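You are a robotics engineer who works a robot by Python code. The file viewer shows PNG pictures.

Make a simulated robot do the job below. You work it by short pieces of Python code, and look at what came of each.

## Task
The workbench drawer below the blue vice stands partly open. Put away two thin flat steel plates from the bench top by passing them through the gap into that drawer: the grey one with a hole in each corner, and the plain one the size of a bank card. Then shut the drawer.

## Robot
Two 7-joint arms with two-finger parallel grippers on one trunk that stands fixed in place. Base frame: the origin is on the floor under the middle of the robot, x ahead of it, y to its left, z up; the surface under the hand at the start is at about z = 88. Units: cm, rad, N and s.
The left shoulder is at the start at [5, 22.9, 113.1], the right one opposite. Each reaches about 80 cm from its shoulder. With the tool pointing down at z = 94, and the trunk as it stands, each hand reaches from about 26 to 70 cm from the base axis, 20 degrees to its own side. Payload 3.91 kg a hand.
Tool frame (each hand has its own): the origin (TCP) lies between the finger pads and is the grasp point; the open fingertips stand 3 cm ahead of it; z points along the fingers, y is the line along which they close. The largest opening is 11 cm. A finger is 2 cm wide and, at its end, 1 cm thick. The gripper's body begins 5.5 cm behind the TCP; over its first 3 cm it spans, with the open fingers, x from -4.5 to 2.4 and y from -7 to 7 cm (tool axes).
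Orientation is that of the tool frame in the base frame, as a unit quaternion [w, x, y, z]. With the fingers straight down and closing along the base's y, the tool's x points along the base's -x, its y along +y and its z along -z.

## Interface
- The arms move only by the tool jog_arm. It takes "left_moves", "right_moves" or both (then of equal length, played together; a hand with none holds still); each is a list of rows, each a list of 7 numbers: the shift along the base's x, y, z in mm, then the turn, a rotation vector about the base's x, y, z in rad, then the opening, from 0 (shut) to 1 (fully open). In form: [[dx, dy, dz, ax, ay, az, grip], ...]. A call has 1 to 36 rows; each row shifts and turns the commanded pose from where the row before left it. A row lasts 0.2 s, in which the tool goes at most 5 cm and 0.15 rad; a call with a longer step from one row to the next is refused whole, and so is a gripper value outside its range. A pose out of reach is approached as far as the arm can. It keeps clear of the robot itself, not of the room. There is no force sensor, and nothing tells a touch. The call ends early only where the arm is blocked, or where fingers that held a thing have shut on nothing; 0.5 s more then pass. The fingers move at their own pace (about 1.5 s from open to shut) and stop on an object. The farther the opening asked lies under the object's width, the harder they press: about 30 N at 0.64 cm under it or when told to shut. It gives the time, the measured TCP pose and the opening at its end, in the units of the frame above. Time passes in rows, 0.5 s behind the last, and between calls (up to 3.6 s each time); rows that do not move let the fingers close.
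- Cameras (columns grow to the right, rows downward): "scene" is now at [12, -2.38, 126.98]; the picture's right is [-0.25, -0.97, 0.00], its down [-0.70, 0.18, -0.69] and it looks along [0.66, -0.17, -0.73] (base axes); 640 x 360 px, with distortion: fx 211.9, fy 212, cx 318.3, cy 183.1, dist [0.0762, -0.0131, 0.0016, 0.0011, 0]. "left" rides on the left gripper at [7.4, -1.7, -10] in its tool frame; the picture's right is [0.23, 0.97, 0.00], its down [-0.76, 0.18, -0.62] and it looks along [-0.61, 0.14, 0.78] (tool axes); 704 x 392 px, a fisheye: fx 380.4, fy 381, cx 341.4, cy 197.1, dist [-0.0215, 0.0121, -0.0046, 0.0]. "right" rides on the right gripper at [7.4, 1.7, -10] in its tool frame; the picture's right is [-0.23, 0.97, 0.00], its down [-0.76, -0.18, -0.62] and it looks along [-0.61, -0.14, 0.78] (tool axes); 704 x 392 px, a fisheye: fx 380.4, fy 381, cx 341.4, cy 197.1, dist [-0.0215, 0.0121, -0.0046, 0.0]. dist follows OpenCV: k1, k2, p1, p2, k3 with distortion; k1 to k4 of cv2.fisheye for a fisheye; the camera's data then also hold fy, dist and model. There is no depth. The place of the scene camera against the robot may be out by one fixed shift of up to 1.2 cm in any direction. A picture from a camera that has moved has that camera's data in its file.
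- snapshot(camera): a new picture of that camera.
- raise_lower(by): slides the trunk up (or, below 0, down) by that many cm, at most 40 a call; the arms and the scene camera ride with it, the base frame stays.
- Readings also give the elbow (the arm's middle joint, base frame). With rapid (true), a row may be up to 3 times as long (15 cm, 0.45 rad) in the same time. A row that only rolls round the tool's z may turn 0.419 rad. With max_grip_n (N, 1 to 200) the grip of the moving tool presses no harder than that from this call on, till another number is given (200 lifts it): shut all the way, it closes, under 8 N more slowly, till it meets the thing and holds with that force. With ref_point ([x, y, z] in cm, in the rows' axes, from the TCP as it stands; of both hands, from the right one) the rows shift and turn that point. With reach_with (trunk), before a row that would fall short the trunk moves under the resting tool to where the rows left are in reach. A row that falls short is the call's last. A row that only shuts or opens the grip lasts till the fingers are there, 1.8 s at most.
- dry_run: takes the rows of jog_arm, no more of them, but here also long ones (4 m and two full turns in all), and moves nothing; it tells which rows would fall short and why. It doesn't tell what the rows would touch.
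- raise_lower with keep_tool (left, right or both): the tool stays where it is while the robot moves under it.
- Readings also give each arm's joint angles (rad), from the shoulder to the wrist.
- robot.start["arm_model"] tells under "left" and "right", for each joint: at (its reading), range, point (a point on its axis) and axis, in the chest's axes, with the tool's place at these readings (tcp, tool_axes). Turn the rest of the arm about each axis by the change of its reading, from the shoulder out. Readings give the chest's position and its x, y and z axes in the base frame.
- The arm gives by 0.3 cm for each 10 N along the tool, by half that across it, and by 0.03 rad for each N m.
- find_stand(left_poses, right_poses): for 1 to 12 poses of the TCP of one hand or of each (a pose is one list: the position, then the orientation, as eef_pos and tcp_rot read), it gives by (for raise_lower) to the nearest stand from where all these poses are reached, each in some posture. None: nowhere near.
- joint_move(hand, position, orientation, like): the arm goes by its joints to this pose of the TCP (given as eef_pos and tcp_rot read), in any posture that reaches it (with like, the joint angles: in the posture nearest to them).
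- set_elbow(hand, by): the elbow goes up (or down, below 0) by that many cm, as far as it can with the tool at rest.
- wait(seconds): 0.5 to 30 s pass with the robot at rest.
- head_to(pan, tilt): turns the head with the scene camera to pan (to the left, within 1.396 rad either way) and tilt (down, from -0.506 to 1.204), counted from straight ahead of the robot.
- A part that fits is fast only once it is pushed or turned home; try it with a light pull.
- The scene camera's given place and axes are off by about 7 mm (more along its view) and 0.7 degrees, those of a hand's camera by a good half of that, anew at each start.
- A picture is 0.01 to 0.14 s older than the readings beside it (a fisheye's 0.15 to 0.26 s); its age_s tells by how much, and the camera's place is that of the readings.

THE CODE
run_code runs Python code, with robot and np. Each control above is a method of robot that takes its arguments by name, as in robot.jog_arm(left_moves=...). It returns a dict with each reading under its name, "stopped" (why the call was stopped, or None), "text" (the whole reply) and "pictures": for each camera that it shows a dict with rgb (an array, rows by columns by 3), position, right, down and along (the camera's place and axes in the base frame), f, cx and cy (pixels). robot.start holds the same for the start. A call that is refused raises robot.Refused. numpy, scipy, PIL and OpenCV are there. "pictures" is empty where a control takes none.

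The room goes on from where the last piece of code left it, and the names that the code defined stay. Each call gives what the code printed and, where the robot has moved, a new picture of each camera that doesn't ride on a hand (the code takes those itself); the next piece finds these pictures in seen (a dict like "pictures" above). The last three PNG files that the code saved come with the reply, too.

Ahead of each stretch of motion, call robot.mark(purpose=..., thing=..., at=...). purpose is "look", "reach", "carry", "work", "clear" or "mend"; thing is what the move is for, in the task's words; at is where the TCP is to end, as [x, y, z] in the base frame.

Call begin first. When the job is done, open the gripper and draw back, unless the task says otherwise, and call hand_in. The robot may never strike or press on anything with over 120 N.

Request:
begin()

```text
The code runs in /workdir/runs/start0.
time_s: 0.0
left_eef_pos: [47.62, 1.02, 110.32]
left_tcp_rot: [-0.001, -0.001, 1.0, 0.0]
left_gripper_width: 10.98
left_joint angles: [1.995, 0.201, -1.663, 1.326, -1.166, 1.665, -2.014]
left_elbow: [33.04, 27.18, 125.61]
right_eef_pos: [19.86, -55.74, 109.64]
right_tcp_rot: [0.0, 0.0, 1.0, 0.0]
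right_gripper_width: 10.98
right_joint angles: [1.848, 0.168, 1.216, 1.88, -1.932, -1.766, -2.133]
right_elbow: [33.82, -29.91, 122.17]
trunk travel left (down, up): [-35.1, 15.2]
chest position: [0.05, 0.03, 113.16]
chest axes: [[1.0, 0.0, 0.0], [0.0, 1.0, 0.0], [0.0, 0.0, 1.0]]
head pan, tilt: [-0.257, 0.813]
at 0 s; pictures: scene
```

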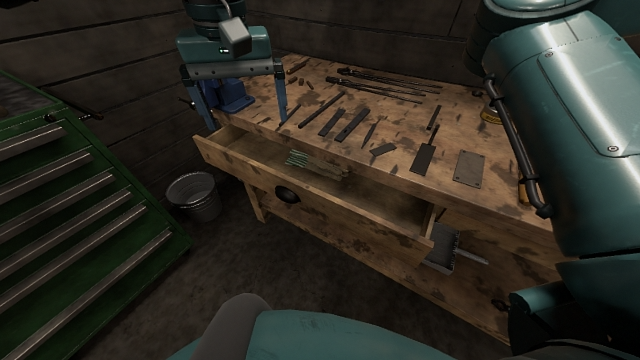

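```python
import cv2
from PIL import Image
print({k:v for k,v in robot.start.items() if k not in('pictures',)})
def save(p,name,scale=2,crop=None,gamma=0.7):
    a=p['rgb']
    if crop: a=a[crop[1]:crop[3],crop[0]:crop[2]]
    a=(255*(a/255.)**gamma).astype(np.uint8)
    a=cv2.resize(a,None,fx=scale,fy=scale,interpolation=cv2.INTER_CUBIC)
    Image.fromarray(a).save(name)
S0=robot.snapshot(camera='scene')['pictures']['scene']
L0=robot.snapshot(camera='left')['pictures']['left']
R0=robot.snapshot(camera='right')['pictures']['right']
for p in (S0,L0,R0): print({k:v for k,v in p.items() if k!='rgb'})
save(S0,'s.png',4,(170,20,570,300))
save(L0,'l.png',2)
save(R0,'r.png',2)
```

```text
{'stopped': None, 'text': 'time_s: 0.0\nleft_eef_pos: [47.62, 1.02, 110.32]\nleft_tcp_rot: [-0.001, -0.001, 1.0, 0.0]\nleft_gripper_width: 10.98\nleft_joint angles: [1.995, 0.201, -1.663, 1.326, -1.166, 1.665, -2.014]\nleft_elbow: [33.04, 27.18, 125.61]\nright_eef_pos: [19.86, -55.74, 109.64]\nright_tcp_rot: [0.0, 0.0, 1.0, 0.0]\nright_gripper_width: 10.98\nright_joint angles: [1.848, 0.168, 1.216, 1.88, -1.932, -1.766, -2.133]\nright_elbow: [33.82, -29.91, 122.17]\ntrunk travel left (down, up): [-35.1, 15.2]\nchest position: [0.05, 0.03, 113.16]\nchest axes: [[1.0, 0.0, 0.0], [0.0, 1.0, 0.0], [0.0, 0.0, 1.0]]\nhead pan, tilt: [-0.257, 0.813]', 'time_s': 0.0, 'left_eef_pos': [47.62, 1.02, 110.32], 'left_tcp_rot': [-0.001, -0.001, 1.0, 0.0], 'left_gripper_width': 10.98, 'left_joint angles': [1.995, 0.201, -1.663, 1.326, -1.166, 1.665, -2.014], 'left_elbow': [33.04, 27.18, 125.61], 'right_eef_pos': [19.86, -55.74, 109.64], 'right_tcp_rot': [0.0, 0.0, 1.0, 0.0], 'right_gripper_width': 10.98, 'right_joint angles': [1.848, 0.168, 1.216, 1.88, -1.932, -1.766, -2.133], 'right_elbow': [33.82, -29.91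, 122.17], 'trunk travel left (down, up)': [-35.1, 15.2], 'chest position': [0.05, 0.03, 113.16], 'chest axes': [[1.0, 0.0, 0.0], [0.0, 1.0, 0.0], [0.0, 0.0, 1.0]], 'head pan, tilt': [-0.257, 0.813], 'arm_model': {'left': {'at': [1.99543, 0.19984, -1.66295, 1.3261, -1.16588, 1.66592, -2.01394], 'range': [[-1.15192, 2.96706], [-0.40143, 2.56563], [-2.56563, 2.56563], [0.03491, 2.51327], [-2.86234, 2.86234], [-2.00713, 2.00713], [-3.00197, 3.00197]], 'point': [[5.0, 16.46, 0.0], [5.0, 22.9, 0.0], [13.31, 24.75, 3.75], [33.12, 27.1, 12.51], [38.86, 19.33, 14.21], [47.59, 1.0, 16.16], [47.59, 1.0, 10.66]], 'axis': [[0.0, -1.0, 0.0], [-0.4119, 0.0, 0.9112], [-0.8931, -0.1985, -0.4037], [0.3935, 0.0902, -0.9149], [-0.428, 0.8987, -0.0955], [0.9029, 0.4299, 0.0003], [-0.0005, 0.0004, 1.0]], 'slides': [False, False, False, False, False, False, False], 'tcp': [47.6, 0.99, -2.84], 'tool_axes': [[-1.0, -0.0013, -0.0005], [-0.0013, 1.0, -0.0004], [0.0005, -0.0004, -1.0]]}, 'right': {'at': [1.84883, 0.16755, 1.21562, 1.87937, -1.93173, -1.7668, -2.13244], 'range': [[-1.15192, 2.96706], [-0.40143, 2.56563], [-2.56563, 2.56563], [0.03491, 2.51327], [-2.86234, 2.86234], [-2.00713, 2.00713], [-3.00197, 3.00197]], 'point': [[5.0, -16.46, 0.0], [5.0, -22.9, 0.0], [13.82, -24.45, 2.52], [33.9, -29.92, 8.97], [30.54, -38.77, 11.54], [19.89, -55.7, 15.53], [19.89, -55.71, 10.03]], 'axis': [[0.0, -1.0, 0.0], [0.2745, 0.0, -0.9616], [0.9481, -0.1667, 0.2707], [0.2017, -0.3428, -0.9175], [-0.5222, -0.8302, 0.1954], [-0.8465, 0.5324, -0.0002], [-0.0002, -0.0006, -1.0]], 'slides': [False, False, False, False, False, False, False], 'tcp': [19.89, -55.71, -3.47], 'tool_axes': [[-1.0, -0.0003, 0.0002], [-0.0003, 1.0, -0.0006], [-0.0002, -0.0006, -1.0]]}}}
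{'position': array([ 12.  ,  -2.38, 126.98]), 'right': array([-0.2539, -0.9672,  0.    ]), 'down': array([-0.7028,  0.1845, -0.687 ]), 'along': array([ 0.6645, -0.1745, -0.7266]), 'f': 211.9, 'cx': 318.3, 'cy': 183.1, 'fy': 212.0, 'dist': array([ 0.0762, -0.0131,  0.0016,  0.0011,  0.    ]), 'model': 'radial', 'age_s': 0.033}
{'position': array([ 40.21,  -0.61, 120.36]), 'right': array([-2.286e-01,  9.735e-01,  4.000e-04]), 'down': array([0.7612, 0.1784, 0.6236]), 'along': array([ 0.607 ,  0.1428, -0.7817]), 'f': 380.4, 'cx': 341.4, 'cy': 197.1, 'fy': 381.0, 'dist': array([-0.0215,  0.0121, -0.0046,  0.    ]), 'model': 'fisheye', 'age_s': 0.239}
{'position': array([ 12.49, -53.93, 119.71]), 'right': array([ 0.2272,  0.9738, -0.0018]), 'down': array([ 0.7617, -0.1766,  0.6235]), 'along': array([ 0.6068, -0.1431, -0.7819]), 'f': 380.4, 'cx': 341.4, 'cy': 197.1, 'fy': 381.0, 'dist': array([-0.0215,  0.0121, -0.0046,  0.    ]), 'model': 'fisheye', 'age_s': 0.186}
at 0 s; pictures: s.png, l.png, r.png
```

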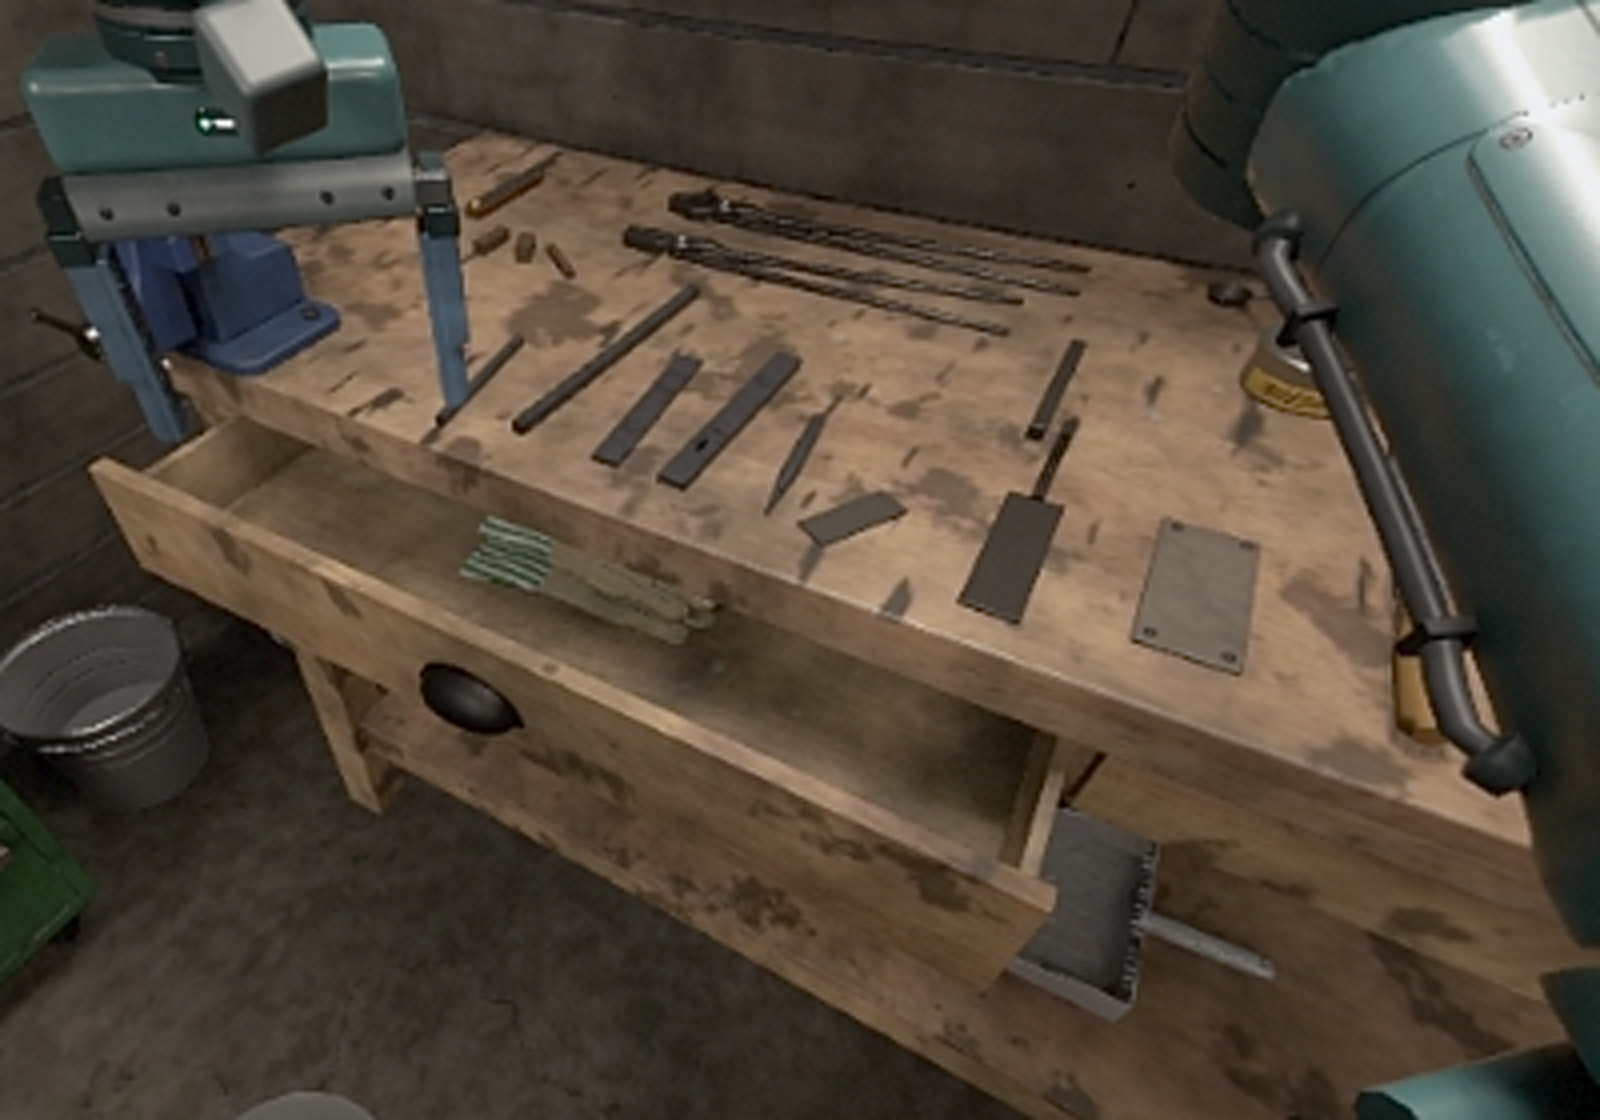

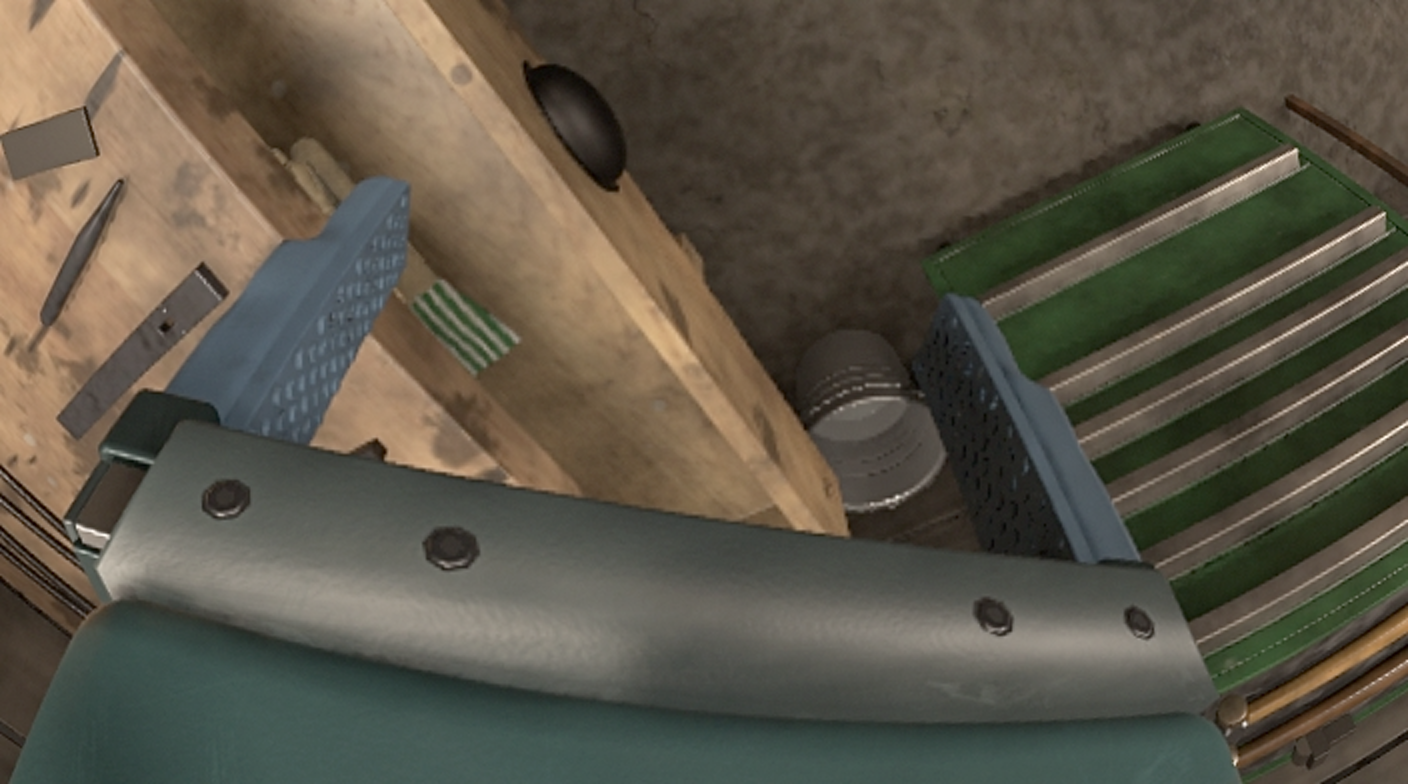

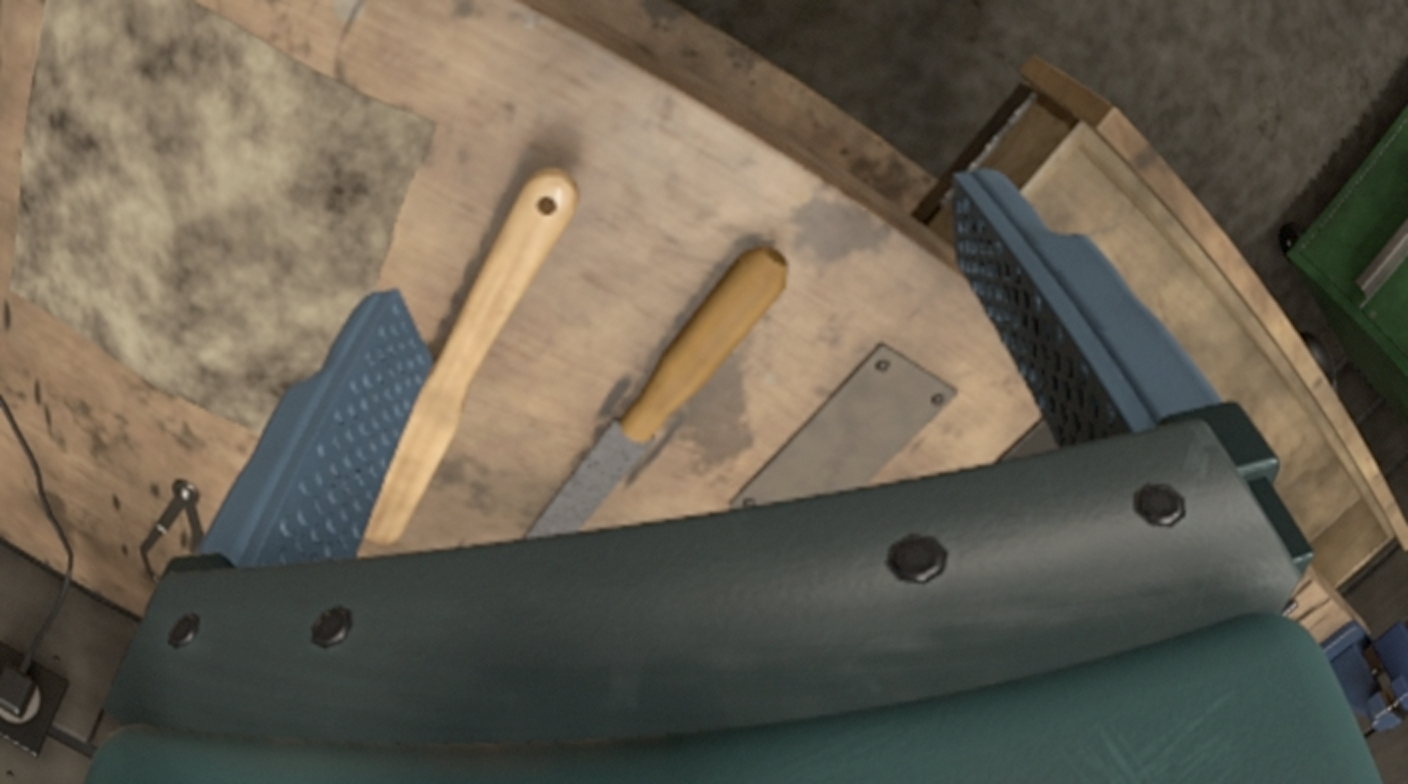

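```python
def Kmat(p): return np.array([[p['f'],0,p['cx']],[0,p['fy'],p['cy']],[0,0,1.]])
def Rm(p):
    R=np.array([p['right'],p['down'],p['along']]).T
    u,s,vt=np.linalg.svd(R); return u@vt
def ray(p,uv):
    uv=np.array(uv,float).reshape(-1,1,2)
    if p['model']=='fisheye': n=cv2.fisheye.undistortPoints(uv,Kmat(p),np.array(p['dist'],float))
    else: n=cv2.undistortPointsIter(uv,Kmat(p),np.array(p['dist'],float),None,None,(3,100,1e-9))
    n=n.reshape(-1,2); d=np.c_[n,np.ones(len(n))]@Rm(p).T
    return d/np.linalg.norm(d,axis=1)[:,None]
def onz(p,uv,z):
    d=ray(p,uv); o=np.array(p['position']); return o+d*((z-o[2])/d[:,2])[:,None]
def proj(p,P):
    P=np.array(P,float).reshape(-1,3); c=(P-p['position'])@Rm(p)
    x=c[:,0]/c[:,2]; y=c[:,1]/c[:,2]; k=p['dist']
    if p['model']=='fisheye':
        r=np.hypot(c[:,0],c[:,1])+1e-12; th=np.arctan2(r,c[:,2])
        td=th*(1+k[0]*th**2+k[1]*th**4+k[2]*th**6+k[3]*th**8)
        xd=td*c[:,0]/r; yd=td*c[:,1]/r
    else:
        r2=x*x+y*y; rad=1+k[0]*r2+k[1]*r2**2+k[4]*r2**3
        xd=x*rad+2*k[2]*x*y+k[3]*(r2+2*x*x); yd=y*rad+k[2]*(r2+2*y*y)+2*k[3]*x*y
        bad=(c[:,2]<=0)|(r2>4); xd[bad]=99; yd[bad]=99
    return np.c_[xd*p['f']+p['cx'],yd*p['fy']+p['cy']]
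def tri(obs):
    A=np.zeros((3,3));b=np.zeros(3)
    for p,uv in obs:
        d=ray(p,uv)[0];M=np.eye(3)-np.outer(d,d);A+=M;b+=M@p['position']
    X=np.linalg.solve(A,b)
    return X.round(2),[ (proj(p,X)[0]-uv).round(1) for p,uv in obs]
def s4(x,y): return np.array([(x+.5)/4-.5+170,(y+.5)/4-.5+20])
def h2(x,y): return np.array([(x+.5)/2-.5,(y+.5)/2-.5])
print('card',tri([(S0,s4(798,523)),(L0,h2(98,156))]))
print('card',tri([(S0,s4(822,547)),(L0,h2(86,108))]))
print('card',tri([(S0,s4(884,490)),(L0,h2(12,180))]))
print('bar hole',tri([(S0,s4(701,443)),(L0,h2(166,327))]))
print('plate',tri([(S0,s4(1229,657)),(R0,h2(882,365))]))
print('plate',tri([(S0,s4(1150,632)),(R0,h2(938,399))]))
print('plate',tri([(S0,s4(1247,545)),(R0,h2(749,502))]))
print('drawer knot',tri([(S0,s4(548,668)),(L0,h2(461,74))]))
print('drawer corner',tri([(S0,s4(1056,886)),(R0,h2(1021,72))]))
def top(p,z,x0,x1,y0,y1,res=12):
    xs=np.arange(x1,x0,-1/res); ys=np.arange(y1,y0,-1/res)
    X,Y=np.meshgrid(xs,ys,indexing='ij')
    uv=proj(p,np.c_[X.ravel(),Y.ravel(),np.full(X.size,z)]).reshape(*X.shape,2).astype(np.float32)
    im=cv2.remap(p['rgb'],uv[...,0],uv[...,1],cv2.INTER_CUBIC)
    im=(255*(im/255.)**0.7).astype(np.uint8)
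    for x in range(int(np.ceil(x0/10))*10,int(x1)+1,10):
        r=int((x1-x)*res); cv2.line(im,(0,r),(im.shape[1],r),(0,255,255),1); cv2.putText(im,f'x{x}',(2,r-2),0,0.5,(255,255,0),1)
    for y in range(int(np.ceil(y0/10))*10,int(y1)+1,10):
        c=int((y1-y)*res); cv2.line(im,(c,0),(c,im.shape[0]),(0,255,255),1); cv2.putText(im,f'y{y}',(c+2,14),0,0.5,(255,255,0),1)
    return im
Image.fromarray(top(S0,88,10,100,-80,30)).save('t.png')
```

```text
card (array([ 56.21, -29.29,  88.41]), [array([ 0., -0.]), array([ 0., -0.])])
card (array([ 53.47, -29.95,  88.23]), [array([ 0.1, -0.1]), array([ 0.3, -0.1])])
card (array([ 58.15, -37.09,  88.54]), [array([ 0.1, -0.2]), array([ 0.4, -0.3])])
bar hole (array([ 66.13, -25.19,  89.57]), [array([-0.2,  0.2]), array([-0.6,  0.3])])
plate (array([ 37.64, -49.02,  87.94]), [array([0. , 0.2]), array([0.1, 0.5])])
plate (array([ 40.6 , -45.98,  88.04]), [array([0. , 0.1]), array([0. , 0.2])])
plate (array([ 46.18, -57.75,  88.02]), [array([0. , 0.3]), array([0. , 0.6])])
drawer knot (array([51.54, -9.4 , 83.23]), [array([ 0.1, -0. ]), array([ 0.2, -0. ])])
drawer corner (array([ 28.24, -36.46,  77.82]), [array([4.8, 9. ]), array([ 3.8, 17.4])])
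at 0 s; pictures: t.png
```

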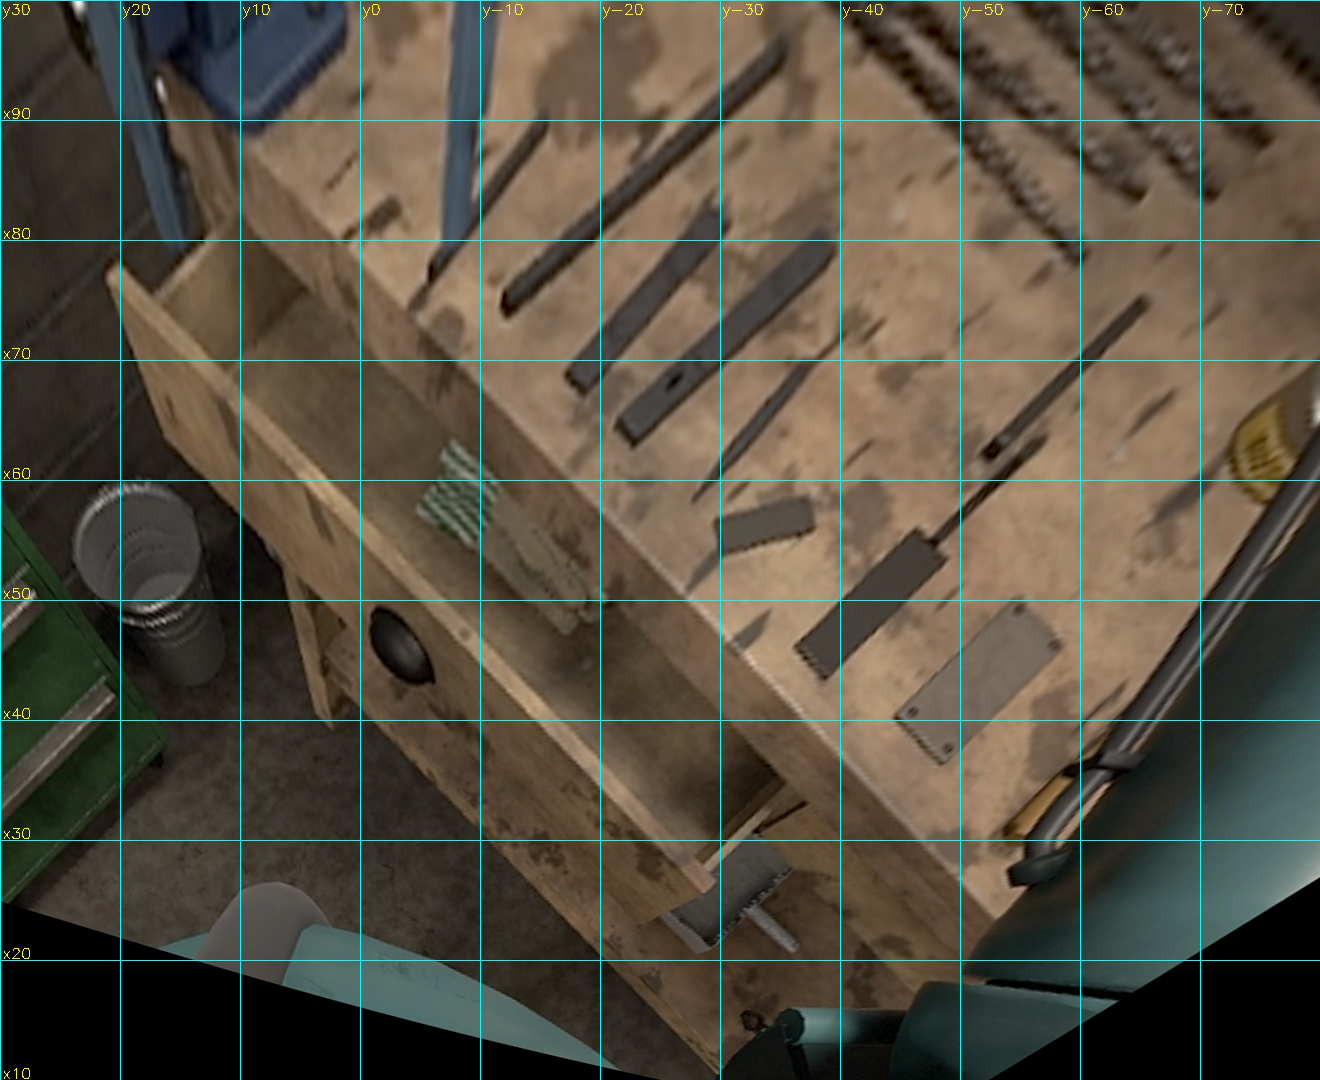

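```python
a=top(L0,88.2,44,70,-44,-18,res=30); b=top(R0,88.2,28,54,-64,-38,res=30)
Image.fromarray(np.hstack([a,b])).save('t.png')
save(S0,'s.png',10,(390,170,500,280),gamma=0.6)
save(S0,'s2.png',10,(180,100,300,200),gamma=0.6)
```

```text
at 0 s; pictures: t.png, s.png, s2.png
```

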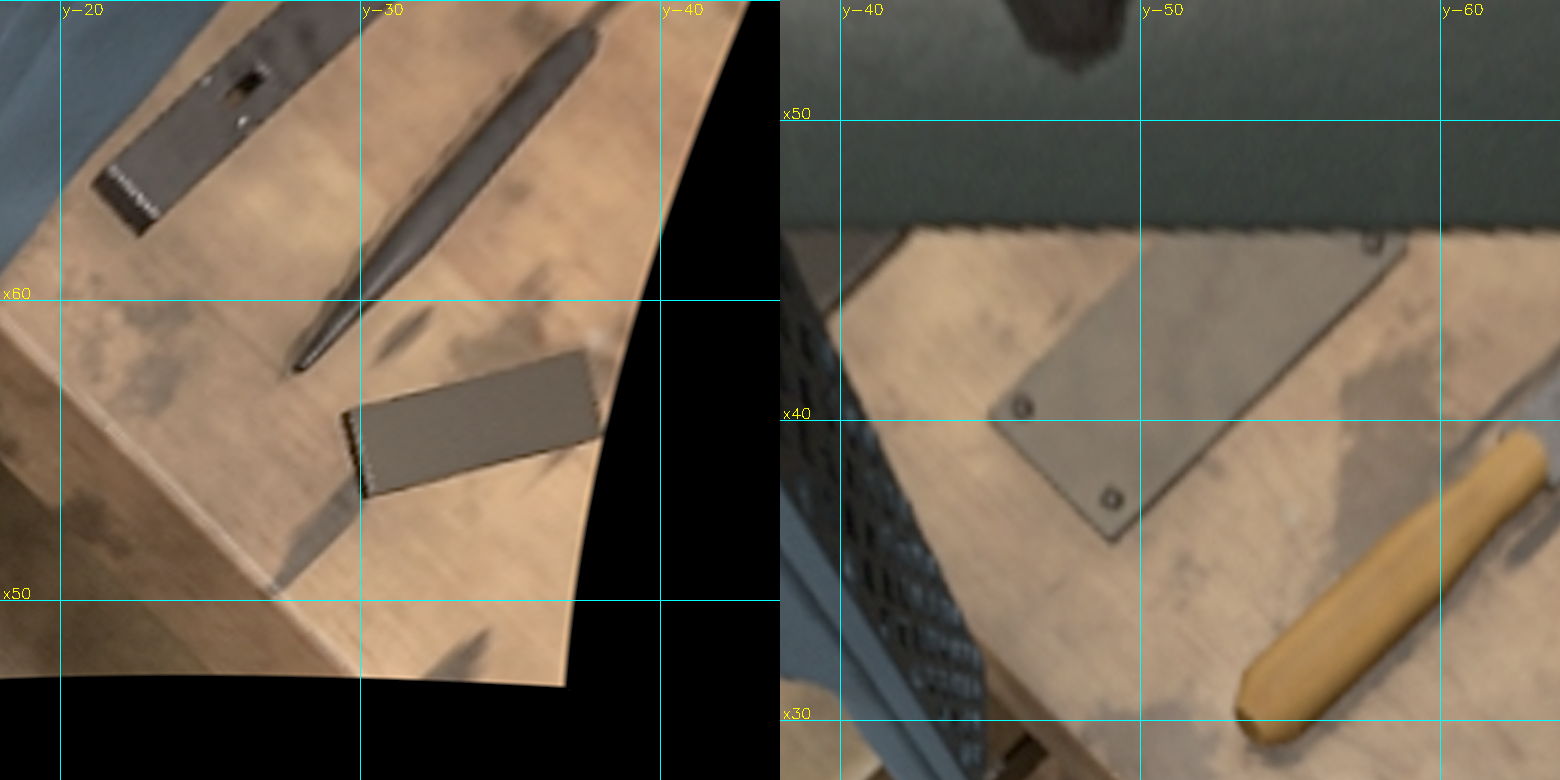

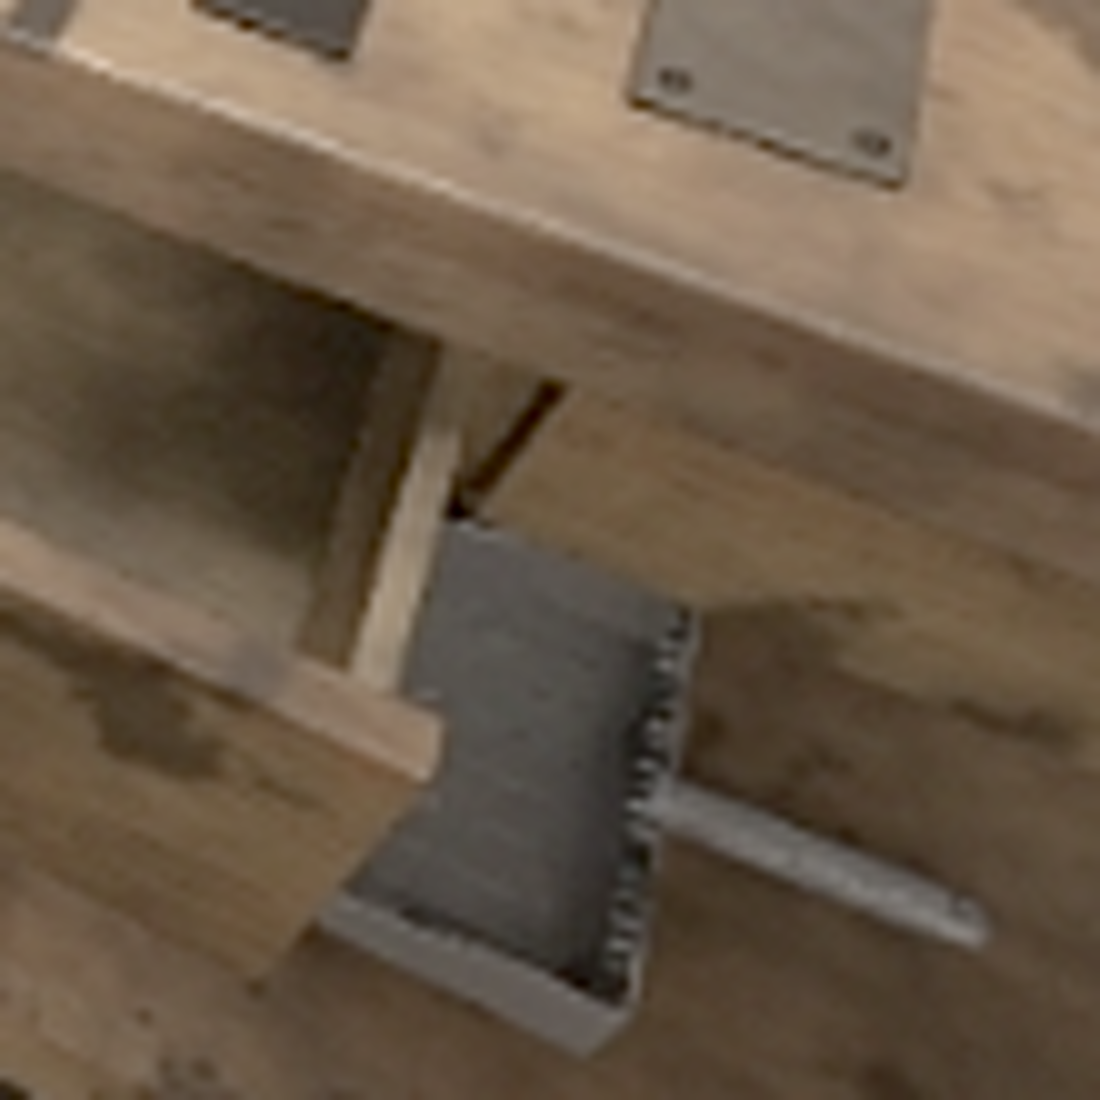

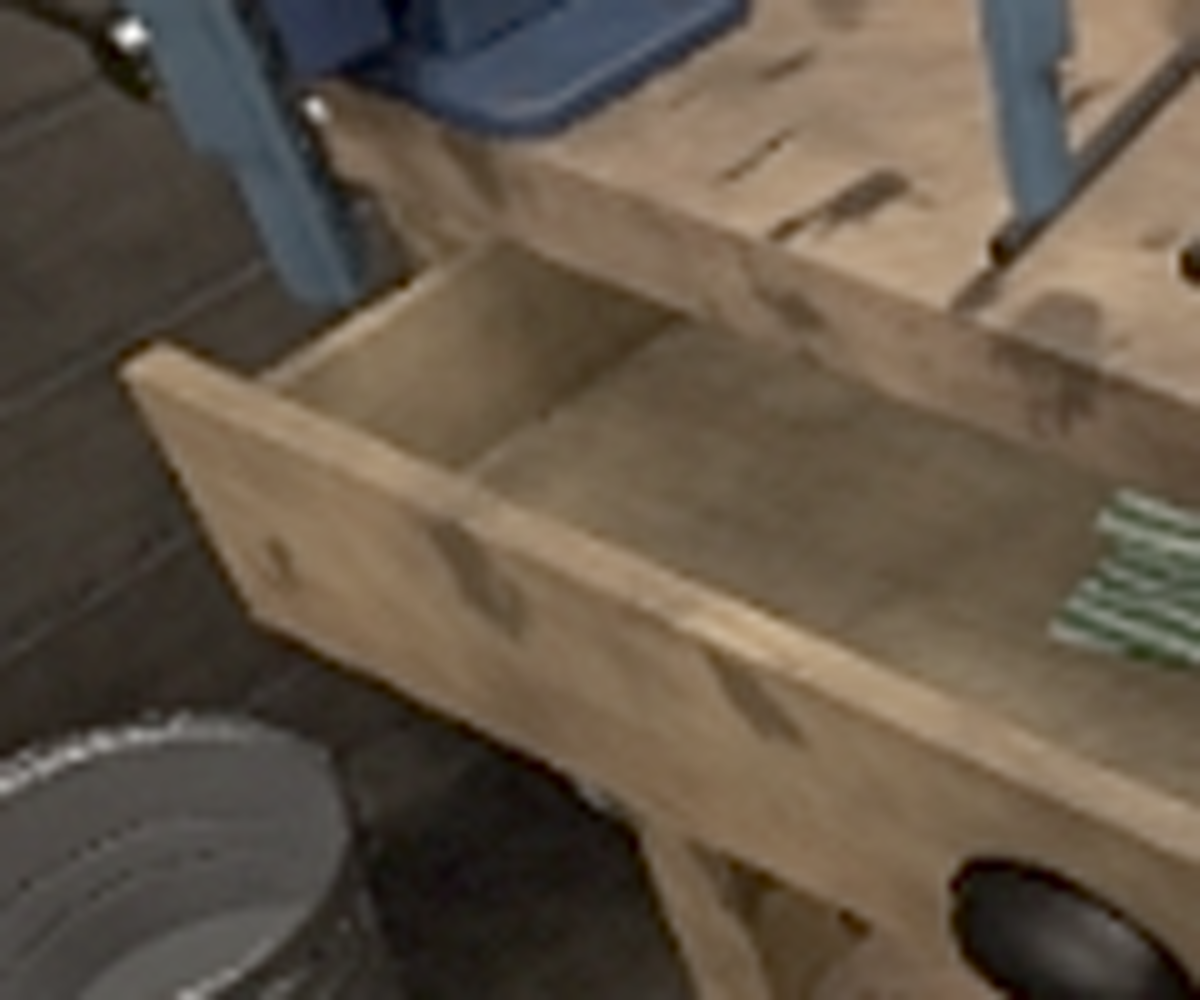

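```python
np.set_printoptions(precision=2,suppress=True)
def sa(x,y): return np.array([(x+.5)/10-.5+390,(y+.5)/10-.5+170])
def sb(x,y): return np.array([(x+.5)/10-.5+180,(y+.5)/10-.5+100])
E=onz(S0,[sa(80,55),sa(1095,425),sa(500,205),sb(580,160),sb(1195,400),s4(600,512)],88)
print(E)
EL=onz(L0,[h2(85,3),h2(230,185),h2(400,366),h2(510,478)],88); print(EL)
ER=onz(R0,[h2(525,3),h2(750,135),h2(950,270)],88); print(ER)
allE=np.vstack([E,EL,ER])[:,:2]; c=allE.mean(0); e=np.linalg.svd(allE-c)[2][0]; e=e*np.sign(e[0])
print(np.degrees(np.arctan2(e[1],e[0])))
ev=np.array([e[0],e[1],0]); uv_=np.array([e[1],-e[0],0]); Z=np.array([0,0,1.])
O=np.array([*c,0]); O=O+ev*((np.array([40,-37,0])-O)@ev)
print(O,ev,uv_)
def B(P):
    P=np.array(P,float).reshape(-1,3)-O; return np.c_[P@uv_,P@ev,P[:,2]]
def W(u,e,z): return O+u*uv_+e*ev+z*Z
print(B(np.vstack([E,EL,ER])))
for n,o in [('front inner top R',[(S0,sa(443,717)),(R0,h2(1095,129))]),('front outer top R',[(S0,sa(432,778)),(R0,h2(1115,107))]),('front outer bottom R',[(S0,sa(262,975)),(R0,h2(1034,56))]),
  ('cuff',[(S0,sb(1050,632)),(L0,h2(521,341))]),('cuff2',[(S0,sb(1118,488)),(L0,h2(474,376))]),('spot floor',[(S0,s4(716,667)),(L0,h2(279,89))]),('glove tip',[(S0,s4(686,637)),(L0,h2(303,140))]),
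  ('handle r',[(S0,s4(524,725)),(L0,h2(526,63))]),('handle l',[(S0,s4(421,665)),(L0,h2(615,190))]),('apron corner',[(S0,sa(480,522)),(R0,h2(935,178))])]:
    X,r=tri(o); print(n,B(X),r)
print('front top',B(onz(S0,[sa(443,717),sa(432,778),sa(0,520),sa(0,572),sb(160,342),sb(122,372),sb(1195,830),sb(1195,880)],83)))
print('front top L',B(onz(L0,[h2(383,2),h2(425,2),h2(700,440),h2(720,410)],83)))
print('plate',B(onz(S0,[s4(1131,640),s4(1241,672),s4(1261,536),s4(1164,516)],88.1)))
print('card',B(onz(S0,[s4(798,523),s4(822,547),s4(907,511),s4(884,490)],88.1)))
def onu(p,uv,u):
    d=ray(p,uv); o=np.array(p['position']); t=(u-(o-O)@uv_)/(d@uv_); return o+d*t[:,None]
print('under edge',B(onu(S0,[sa(0,168),sa(420,335),sa(1095,590),sb(680,315),sb(1100,470)],0)))
```

```text
[[ 45.22 -32.37  88.  ]
 [ 29.55 -47.18  88.  ]
 [ 38.07 -39.31  88.  ]
 [ 86.82   7.6   88.  ]
 [ 67.33 -10.67  88.  ]
 [ 61.72 -15.84  88.  ]]
[[ 47.68 -29.81  88.  ]
 [ 57.29 -20.41  88.  ]
 [ 66.94 -10.47  88.  ]
 [ 74.08  -3.52  88.  ]]
[[ 15.63 -61.4   88.  ]
 [ 23.73 -53.64  88.  ]
 [ 32.41 -45.09  88.  ]]
44.412278179146
[ 40.19 -37.2    0.  ] [0.71 0.7  0.  ] [ 0.7  -0.71  0.  ]
[[  0.07   6.97  88.  ]
 [ -0.32 -14.59  88.  ]
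 [  0.02  -2.99  88.  ]
 [  0.64  64.66  88.  ]
 [  0.04  37.95  88.  ]
 [ -0.19  30.32  88.  ]
 [ -0.04  10.51  88.  ]
 [ -0.03  23.96  88.  ]
 [ -0.37  37.81  88.  ]
 [ -0.34  47.77  88.  ]
 [  0.1  -34.48  88.  ]
 [  0.22 -23.26  88.  ]
 [  0.19 -11.08  88.  ]]
front inner top R [[-10.39  -5.91  81.95]] [array([0.4, 1.1]), array([0.3, 2.1])]
front outer top R [[-12.2   -5.95  82.11]] [array([0.5, 1.1]), array([0.3, 2.1])]
front outer bottom R [[-11.98  -5.94  70.64]] [array([0.6, 1.5]), array([0.4, 2.5])]
cuff [[ 1.05 46.59 73.72]] [array([-0.3,  0.1]), array([-0.9, -0. ])]
cuff2 [[ 1.75 43.6  80.99]] [array([-1.5,  0.6]), array([-4.2,  0.1])]
spot floor [[ 3.22 20.62 73.06]] [array([ 0.1, -0.1]), array([ 0.2, -0.1])]
glove tip [[ 4.52 24.47 73.32]] [array([-0.7,  0.5]), array([-2. ,  0.5])]
handle r [[-12.88  29.58  76.52]] [array([-0.4,  0.2]), array([-1., -0.])]
handle l [[-13.36  38.69  78.63]] [array([-0.4,  0.1]), array([-1. , -0.1])]
apron corner [[-0.39 -7.62 76.06]] [array([2.2, 5.2]), array([ 2. , 10.8])]
front top [[-10.97  -5.54  83.  ]
 [-12.61  -5.61  83.  ]
 [-11.03   4.27  83.  ]
 [-12.44   3.82  83.  ]
 [-10.56  75.44  83.  ]
 [-12.44  74.97  83.  ]
 [-11.55  30.41  83.  ]
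 [-13.15  29.31  83.  ]]
front top L [[-10.85  21.93  83.  ]
 [-12.62  23.35  83.  ]
 [ -9.66  54.95  83.  ]
 [-12.06  53.4   83.  ]]
plate [[  5.17  -4.96  88.1 ]
 [  5.5  -10.7   88.1 ]
 [ 20.41 -10.77  88.1 ]
 [ 19.7   -4.98  88.1 ]]
card [[ 5.96 17.08 88.1 ]
 [ 4.23 14.59 88.1 ]
 [11.32 10.74 88.1 ]
 [13.03 13.01 88.1 ]]
under edge [[ -0.     7.85  83.23]
 [ -0.    -3.03  83.  ]
 [ -0.   -17.08  83.06]
 [ -0.    60.93  83.32]
 [ -0.    42.11  83.73]]
at 0 s; pictures: none, as the robot has not moved
```

```python
robot.mark(purpose='look',thing='bench top with the steel plates',at=[19.86,-55.74,109.64])
r=robot.head_to(pan=-0.85,tilt=0.75)
print(r['text'])
S1=robot.snapshot(camera='scene')['pictures']['scene']
print({k:v for k,v in S1.items() if k!='rgb'})
save(S1,'s.png',2.5,gamma=0.6)
```

```text
time_s: 1.4
left_eef_pos: [47.62, 1.02, 110.32]
left_tcp_rot: [-0.001, -0.001, 1.0, 0.0]
left_gripper_width: 10.98
left_joint angles: [1.995, 0.201, -1.663, 1.326, -1.166, 1.665, -2.014]
left_elbow: [33.04, 27.18, 125.61]
right_eef_pos: [19.86, -55.74, 109.64]
right_tcp_rot: [0.0, 0.0, 1.0, 0.0]
right_gripper_width: 10.98
right_joint angles: [1.848, 0.168, 1.216, 1.88, -1.932, -1.766, -2.133]
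right_elbow: [33.82, -29.91, 122.17]
trunk travel left (down, up): [-35.1, 15.2]
chest position: [0.05, 0.03, 113.16]
chest axes: [[1.0, 0.0, 0.0], [0.0, 1.0, 0.0], [0.0, 0.0, 1.0]]
head pan, tilt: [-0.85, 0.749]
{'position': array([  9.38,  -7.33, 127.59]), 'right': array([-0.75, -0.66,  0.  ]), 'down': array([-0.45,  0.51, -0.73]), 'along': array([ 0.48, -0.55, -0.68]), 'f': 211.9, 'cx': 318.3, 'cy': 183.1, 'fy': 212.0, 'dist': array([ 0.08, -0.01,  0.  ,  0.  ,  0.  ]), 'model': 'radial', 'age_s': 0.031}
at 1 s; pictures: scene, s.png
```

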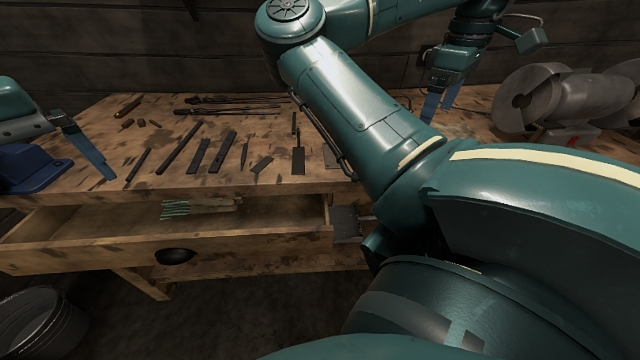

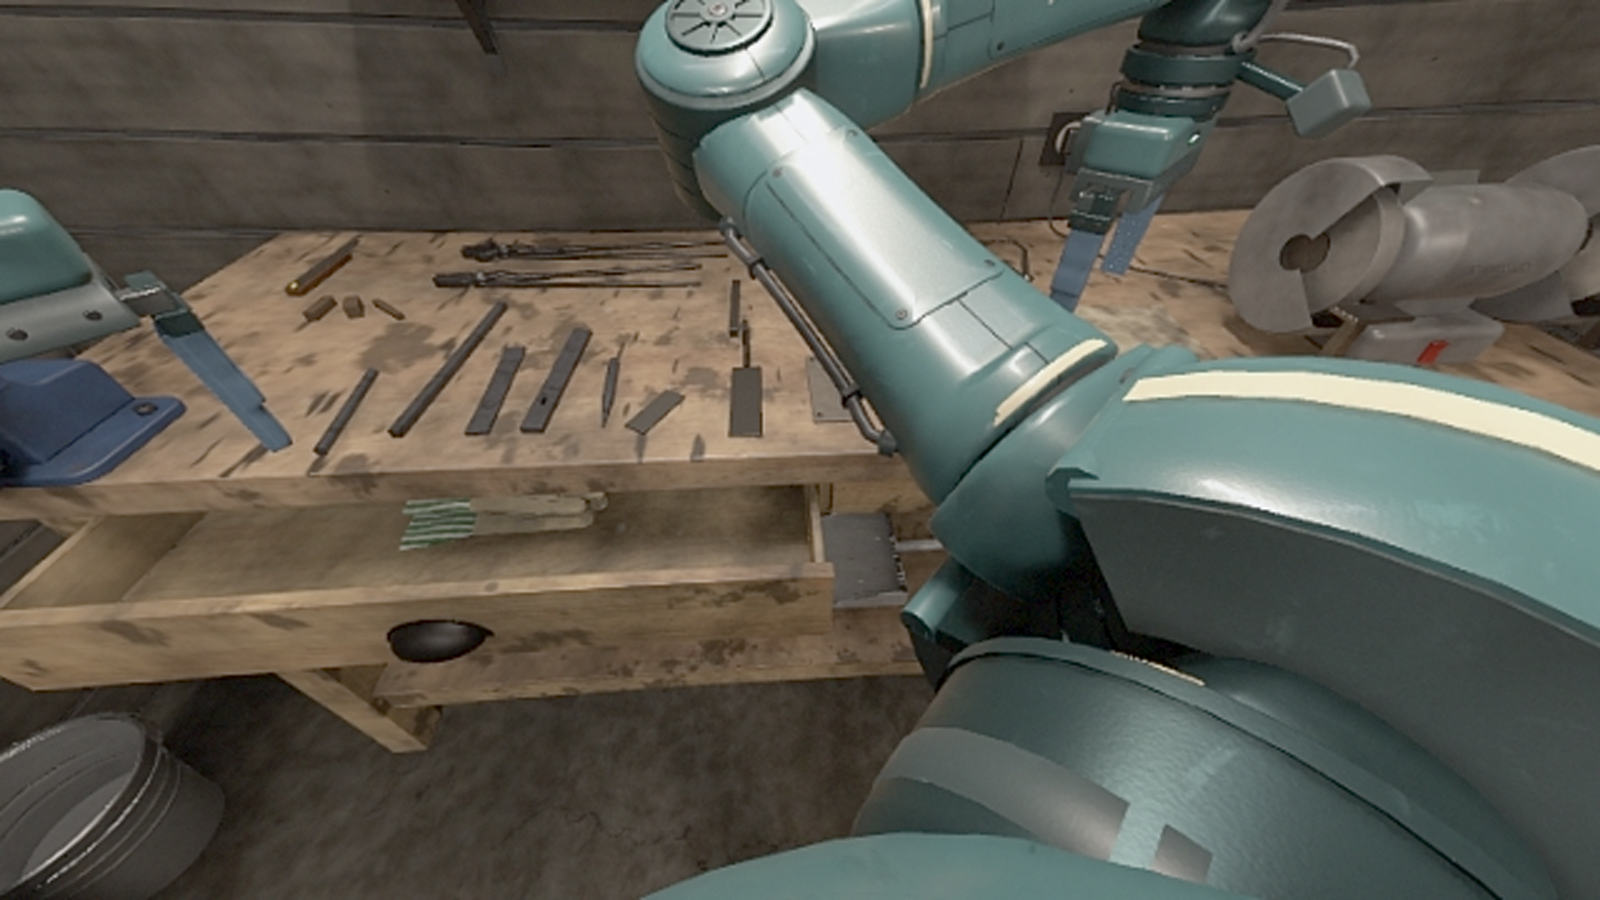

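```python
from scipy.spatial.transform import Rotation as Rot
def plane_view(p,P0,a,b,ar,br,res=40,step=2,gamma=0.6):
    As=np.arange(ar[0],ar[1],1/res); Bs=np.arange(br[0],br[1],1/res)
    BB,AA=np.meshgrid(Bs,As,indexing='ij')
    P=P0+AA.reshape(-1,1)*a+BB.reshape(-1,1)*b
    uv=proj(p,P).reshape(*AA.shape,2).astype(np.float32)
    im=cv2.remap(p['rgb'],uv[...,0],uv[...,1],cv2.INTER_CUBIC)
    im=(255*(im/255.)**gamma).astype(np.uint8); ov=im.copy()
    for x in np.arange(np.ceil(ar[0]/step)*step,ar[1],step):
        c=int((x-ar[0])*res); cv2.line(ov,(c,0),(c,im.shape[0]),(0,255,255),1)
    for y in np.arange(np.ceil(br[0]/step)*step,br[1],step):
        c=int((y-br[0])*res); cv2.line(ov,(0,c),(im.shape[1],c),(0,255,255),1)
    im=cv2.addWeighted(im,0.65,ov,0.35,0)
    for x in np.arange(np.ceil(ar[0]/step)*step,ar[1],step):
        c=int((x-ar[0])*res); cv2.putText(im,f'{x:g}',(c+2,14),0,0.45,(255,255,0),1)
    for y in np.arange(np.ceil(br[0]/step)*step,br[1],step):
        c=int((y-br[0])*res); cv2.putText(im,f'{y:g}',(2,c-2),0,0.45,(255,255,0),1)
    return im
T=np.array([19.86,-55.74,109.64])
a=plane_view(S1,T+[0,1.7,0],np.array([-1,0,0]),-Z,(-8,14),(-18,5),res=35)
b=plane_view(S1,T+[0,6,0],np.array([-1,0,0]),-Z,(-8,14),(-18,5),res=35)
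Image.fromarray(np.hstack([a,b])).save('t.png')
TL=np.array([47.62,1.02,110.32])
Image.fromarray(plane_view(S0,TL+[-1,0,0],np.array([0,-1,0]),-Z,(-10,10),(-15,5),res=45)).save('t2.png')

def qR(q): return Rot.from_quat([q[1],q[2],q[3],q[0]])
def Rq(R): q=R.as_quat(); return [q[3],q[0],q[1],q[2]]
def ori(yaw=0,lean=0):
    # yaw about z from 'closing along bench edge, camera outward'; lean>0: hand's top leans over the bench
    R=Rot.from_matrix(np.array([-uv_,ev,-Z]).T)
    return Rot.from_rotvec(ev*np.radians(lean))*Rot.from_rotvec(Z*np.radians(yaw))*R
print(ori(0,20).as_matrix()[:,2]@uv_)
cmd={'p':np.array([19.86,-55.74,109.64]),'R':qR([0,0,1,0]),'g':1.0}
def plan(wps,c=None,step=3.0,rstep=0.12):
    c=dict(c or cmd); rows=[]
    for w in wps:
        p,R,g=w[:3]; p=c['p'] if p is None else np.array(p,float); R=c['R'] if R is None else R; g=c['g'] if g is None else g
        d=p-c['p']; rv=(R*c['R'].inv()).as_rotvec()
        n=w[3] if len(w)>3 else max(1,int(np.ceil(max(np.linalg.norm(d)/step,np.linalg.norm(rv)/rstep))))
        for i in range(n): rows.append([float(v) for v in [*(d*10/n),*(rv/n),g]])
        c={'p':p,'R':R,'g':g}
    return rows,c
rows,c=plan([(W(8.8,-7.85,98),ori(),0.7,1),(W(8.8,-7.85,91),None,None,1),(W(8.8,-7.85,96),None,None,1),(W(-13,7,96),None,None,1),(W(-13,7,87),ori(0,15),None,1),(W(-6,7,82),ori(0,0),None,1),(W(-6,7,76),None,None,1),(W(-6,7,96),None,None,1),(W(8,14,96),ori(-30),None,1),(W(8,14,91),None,None,1)])
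print(robot.dry_run(right_moves=rows)['text'])
```

```text
-0.3420201433256688
right hand would fall short: row 4, 5, 6, 7, 8, 9 (row 4: the arm would meet the robot's body; short by 14.0 cm and 0.0 rad; another posture of the arm reaches the last pose; with reach_with the robot looks for a place from which the rows are in reach)
at 1 s; pictures: scene, t.png, t2.png
```

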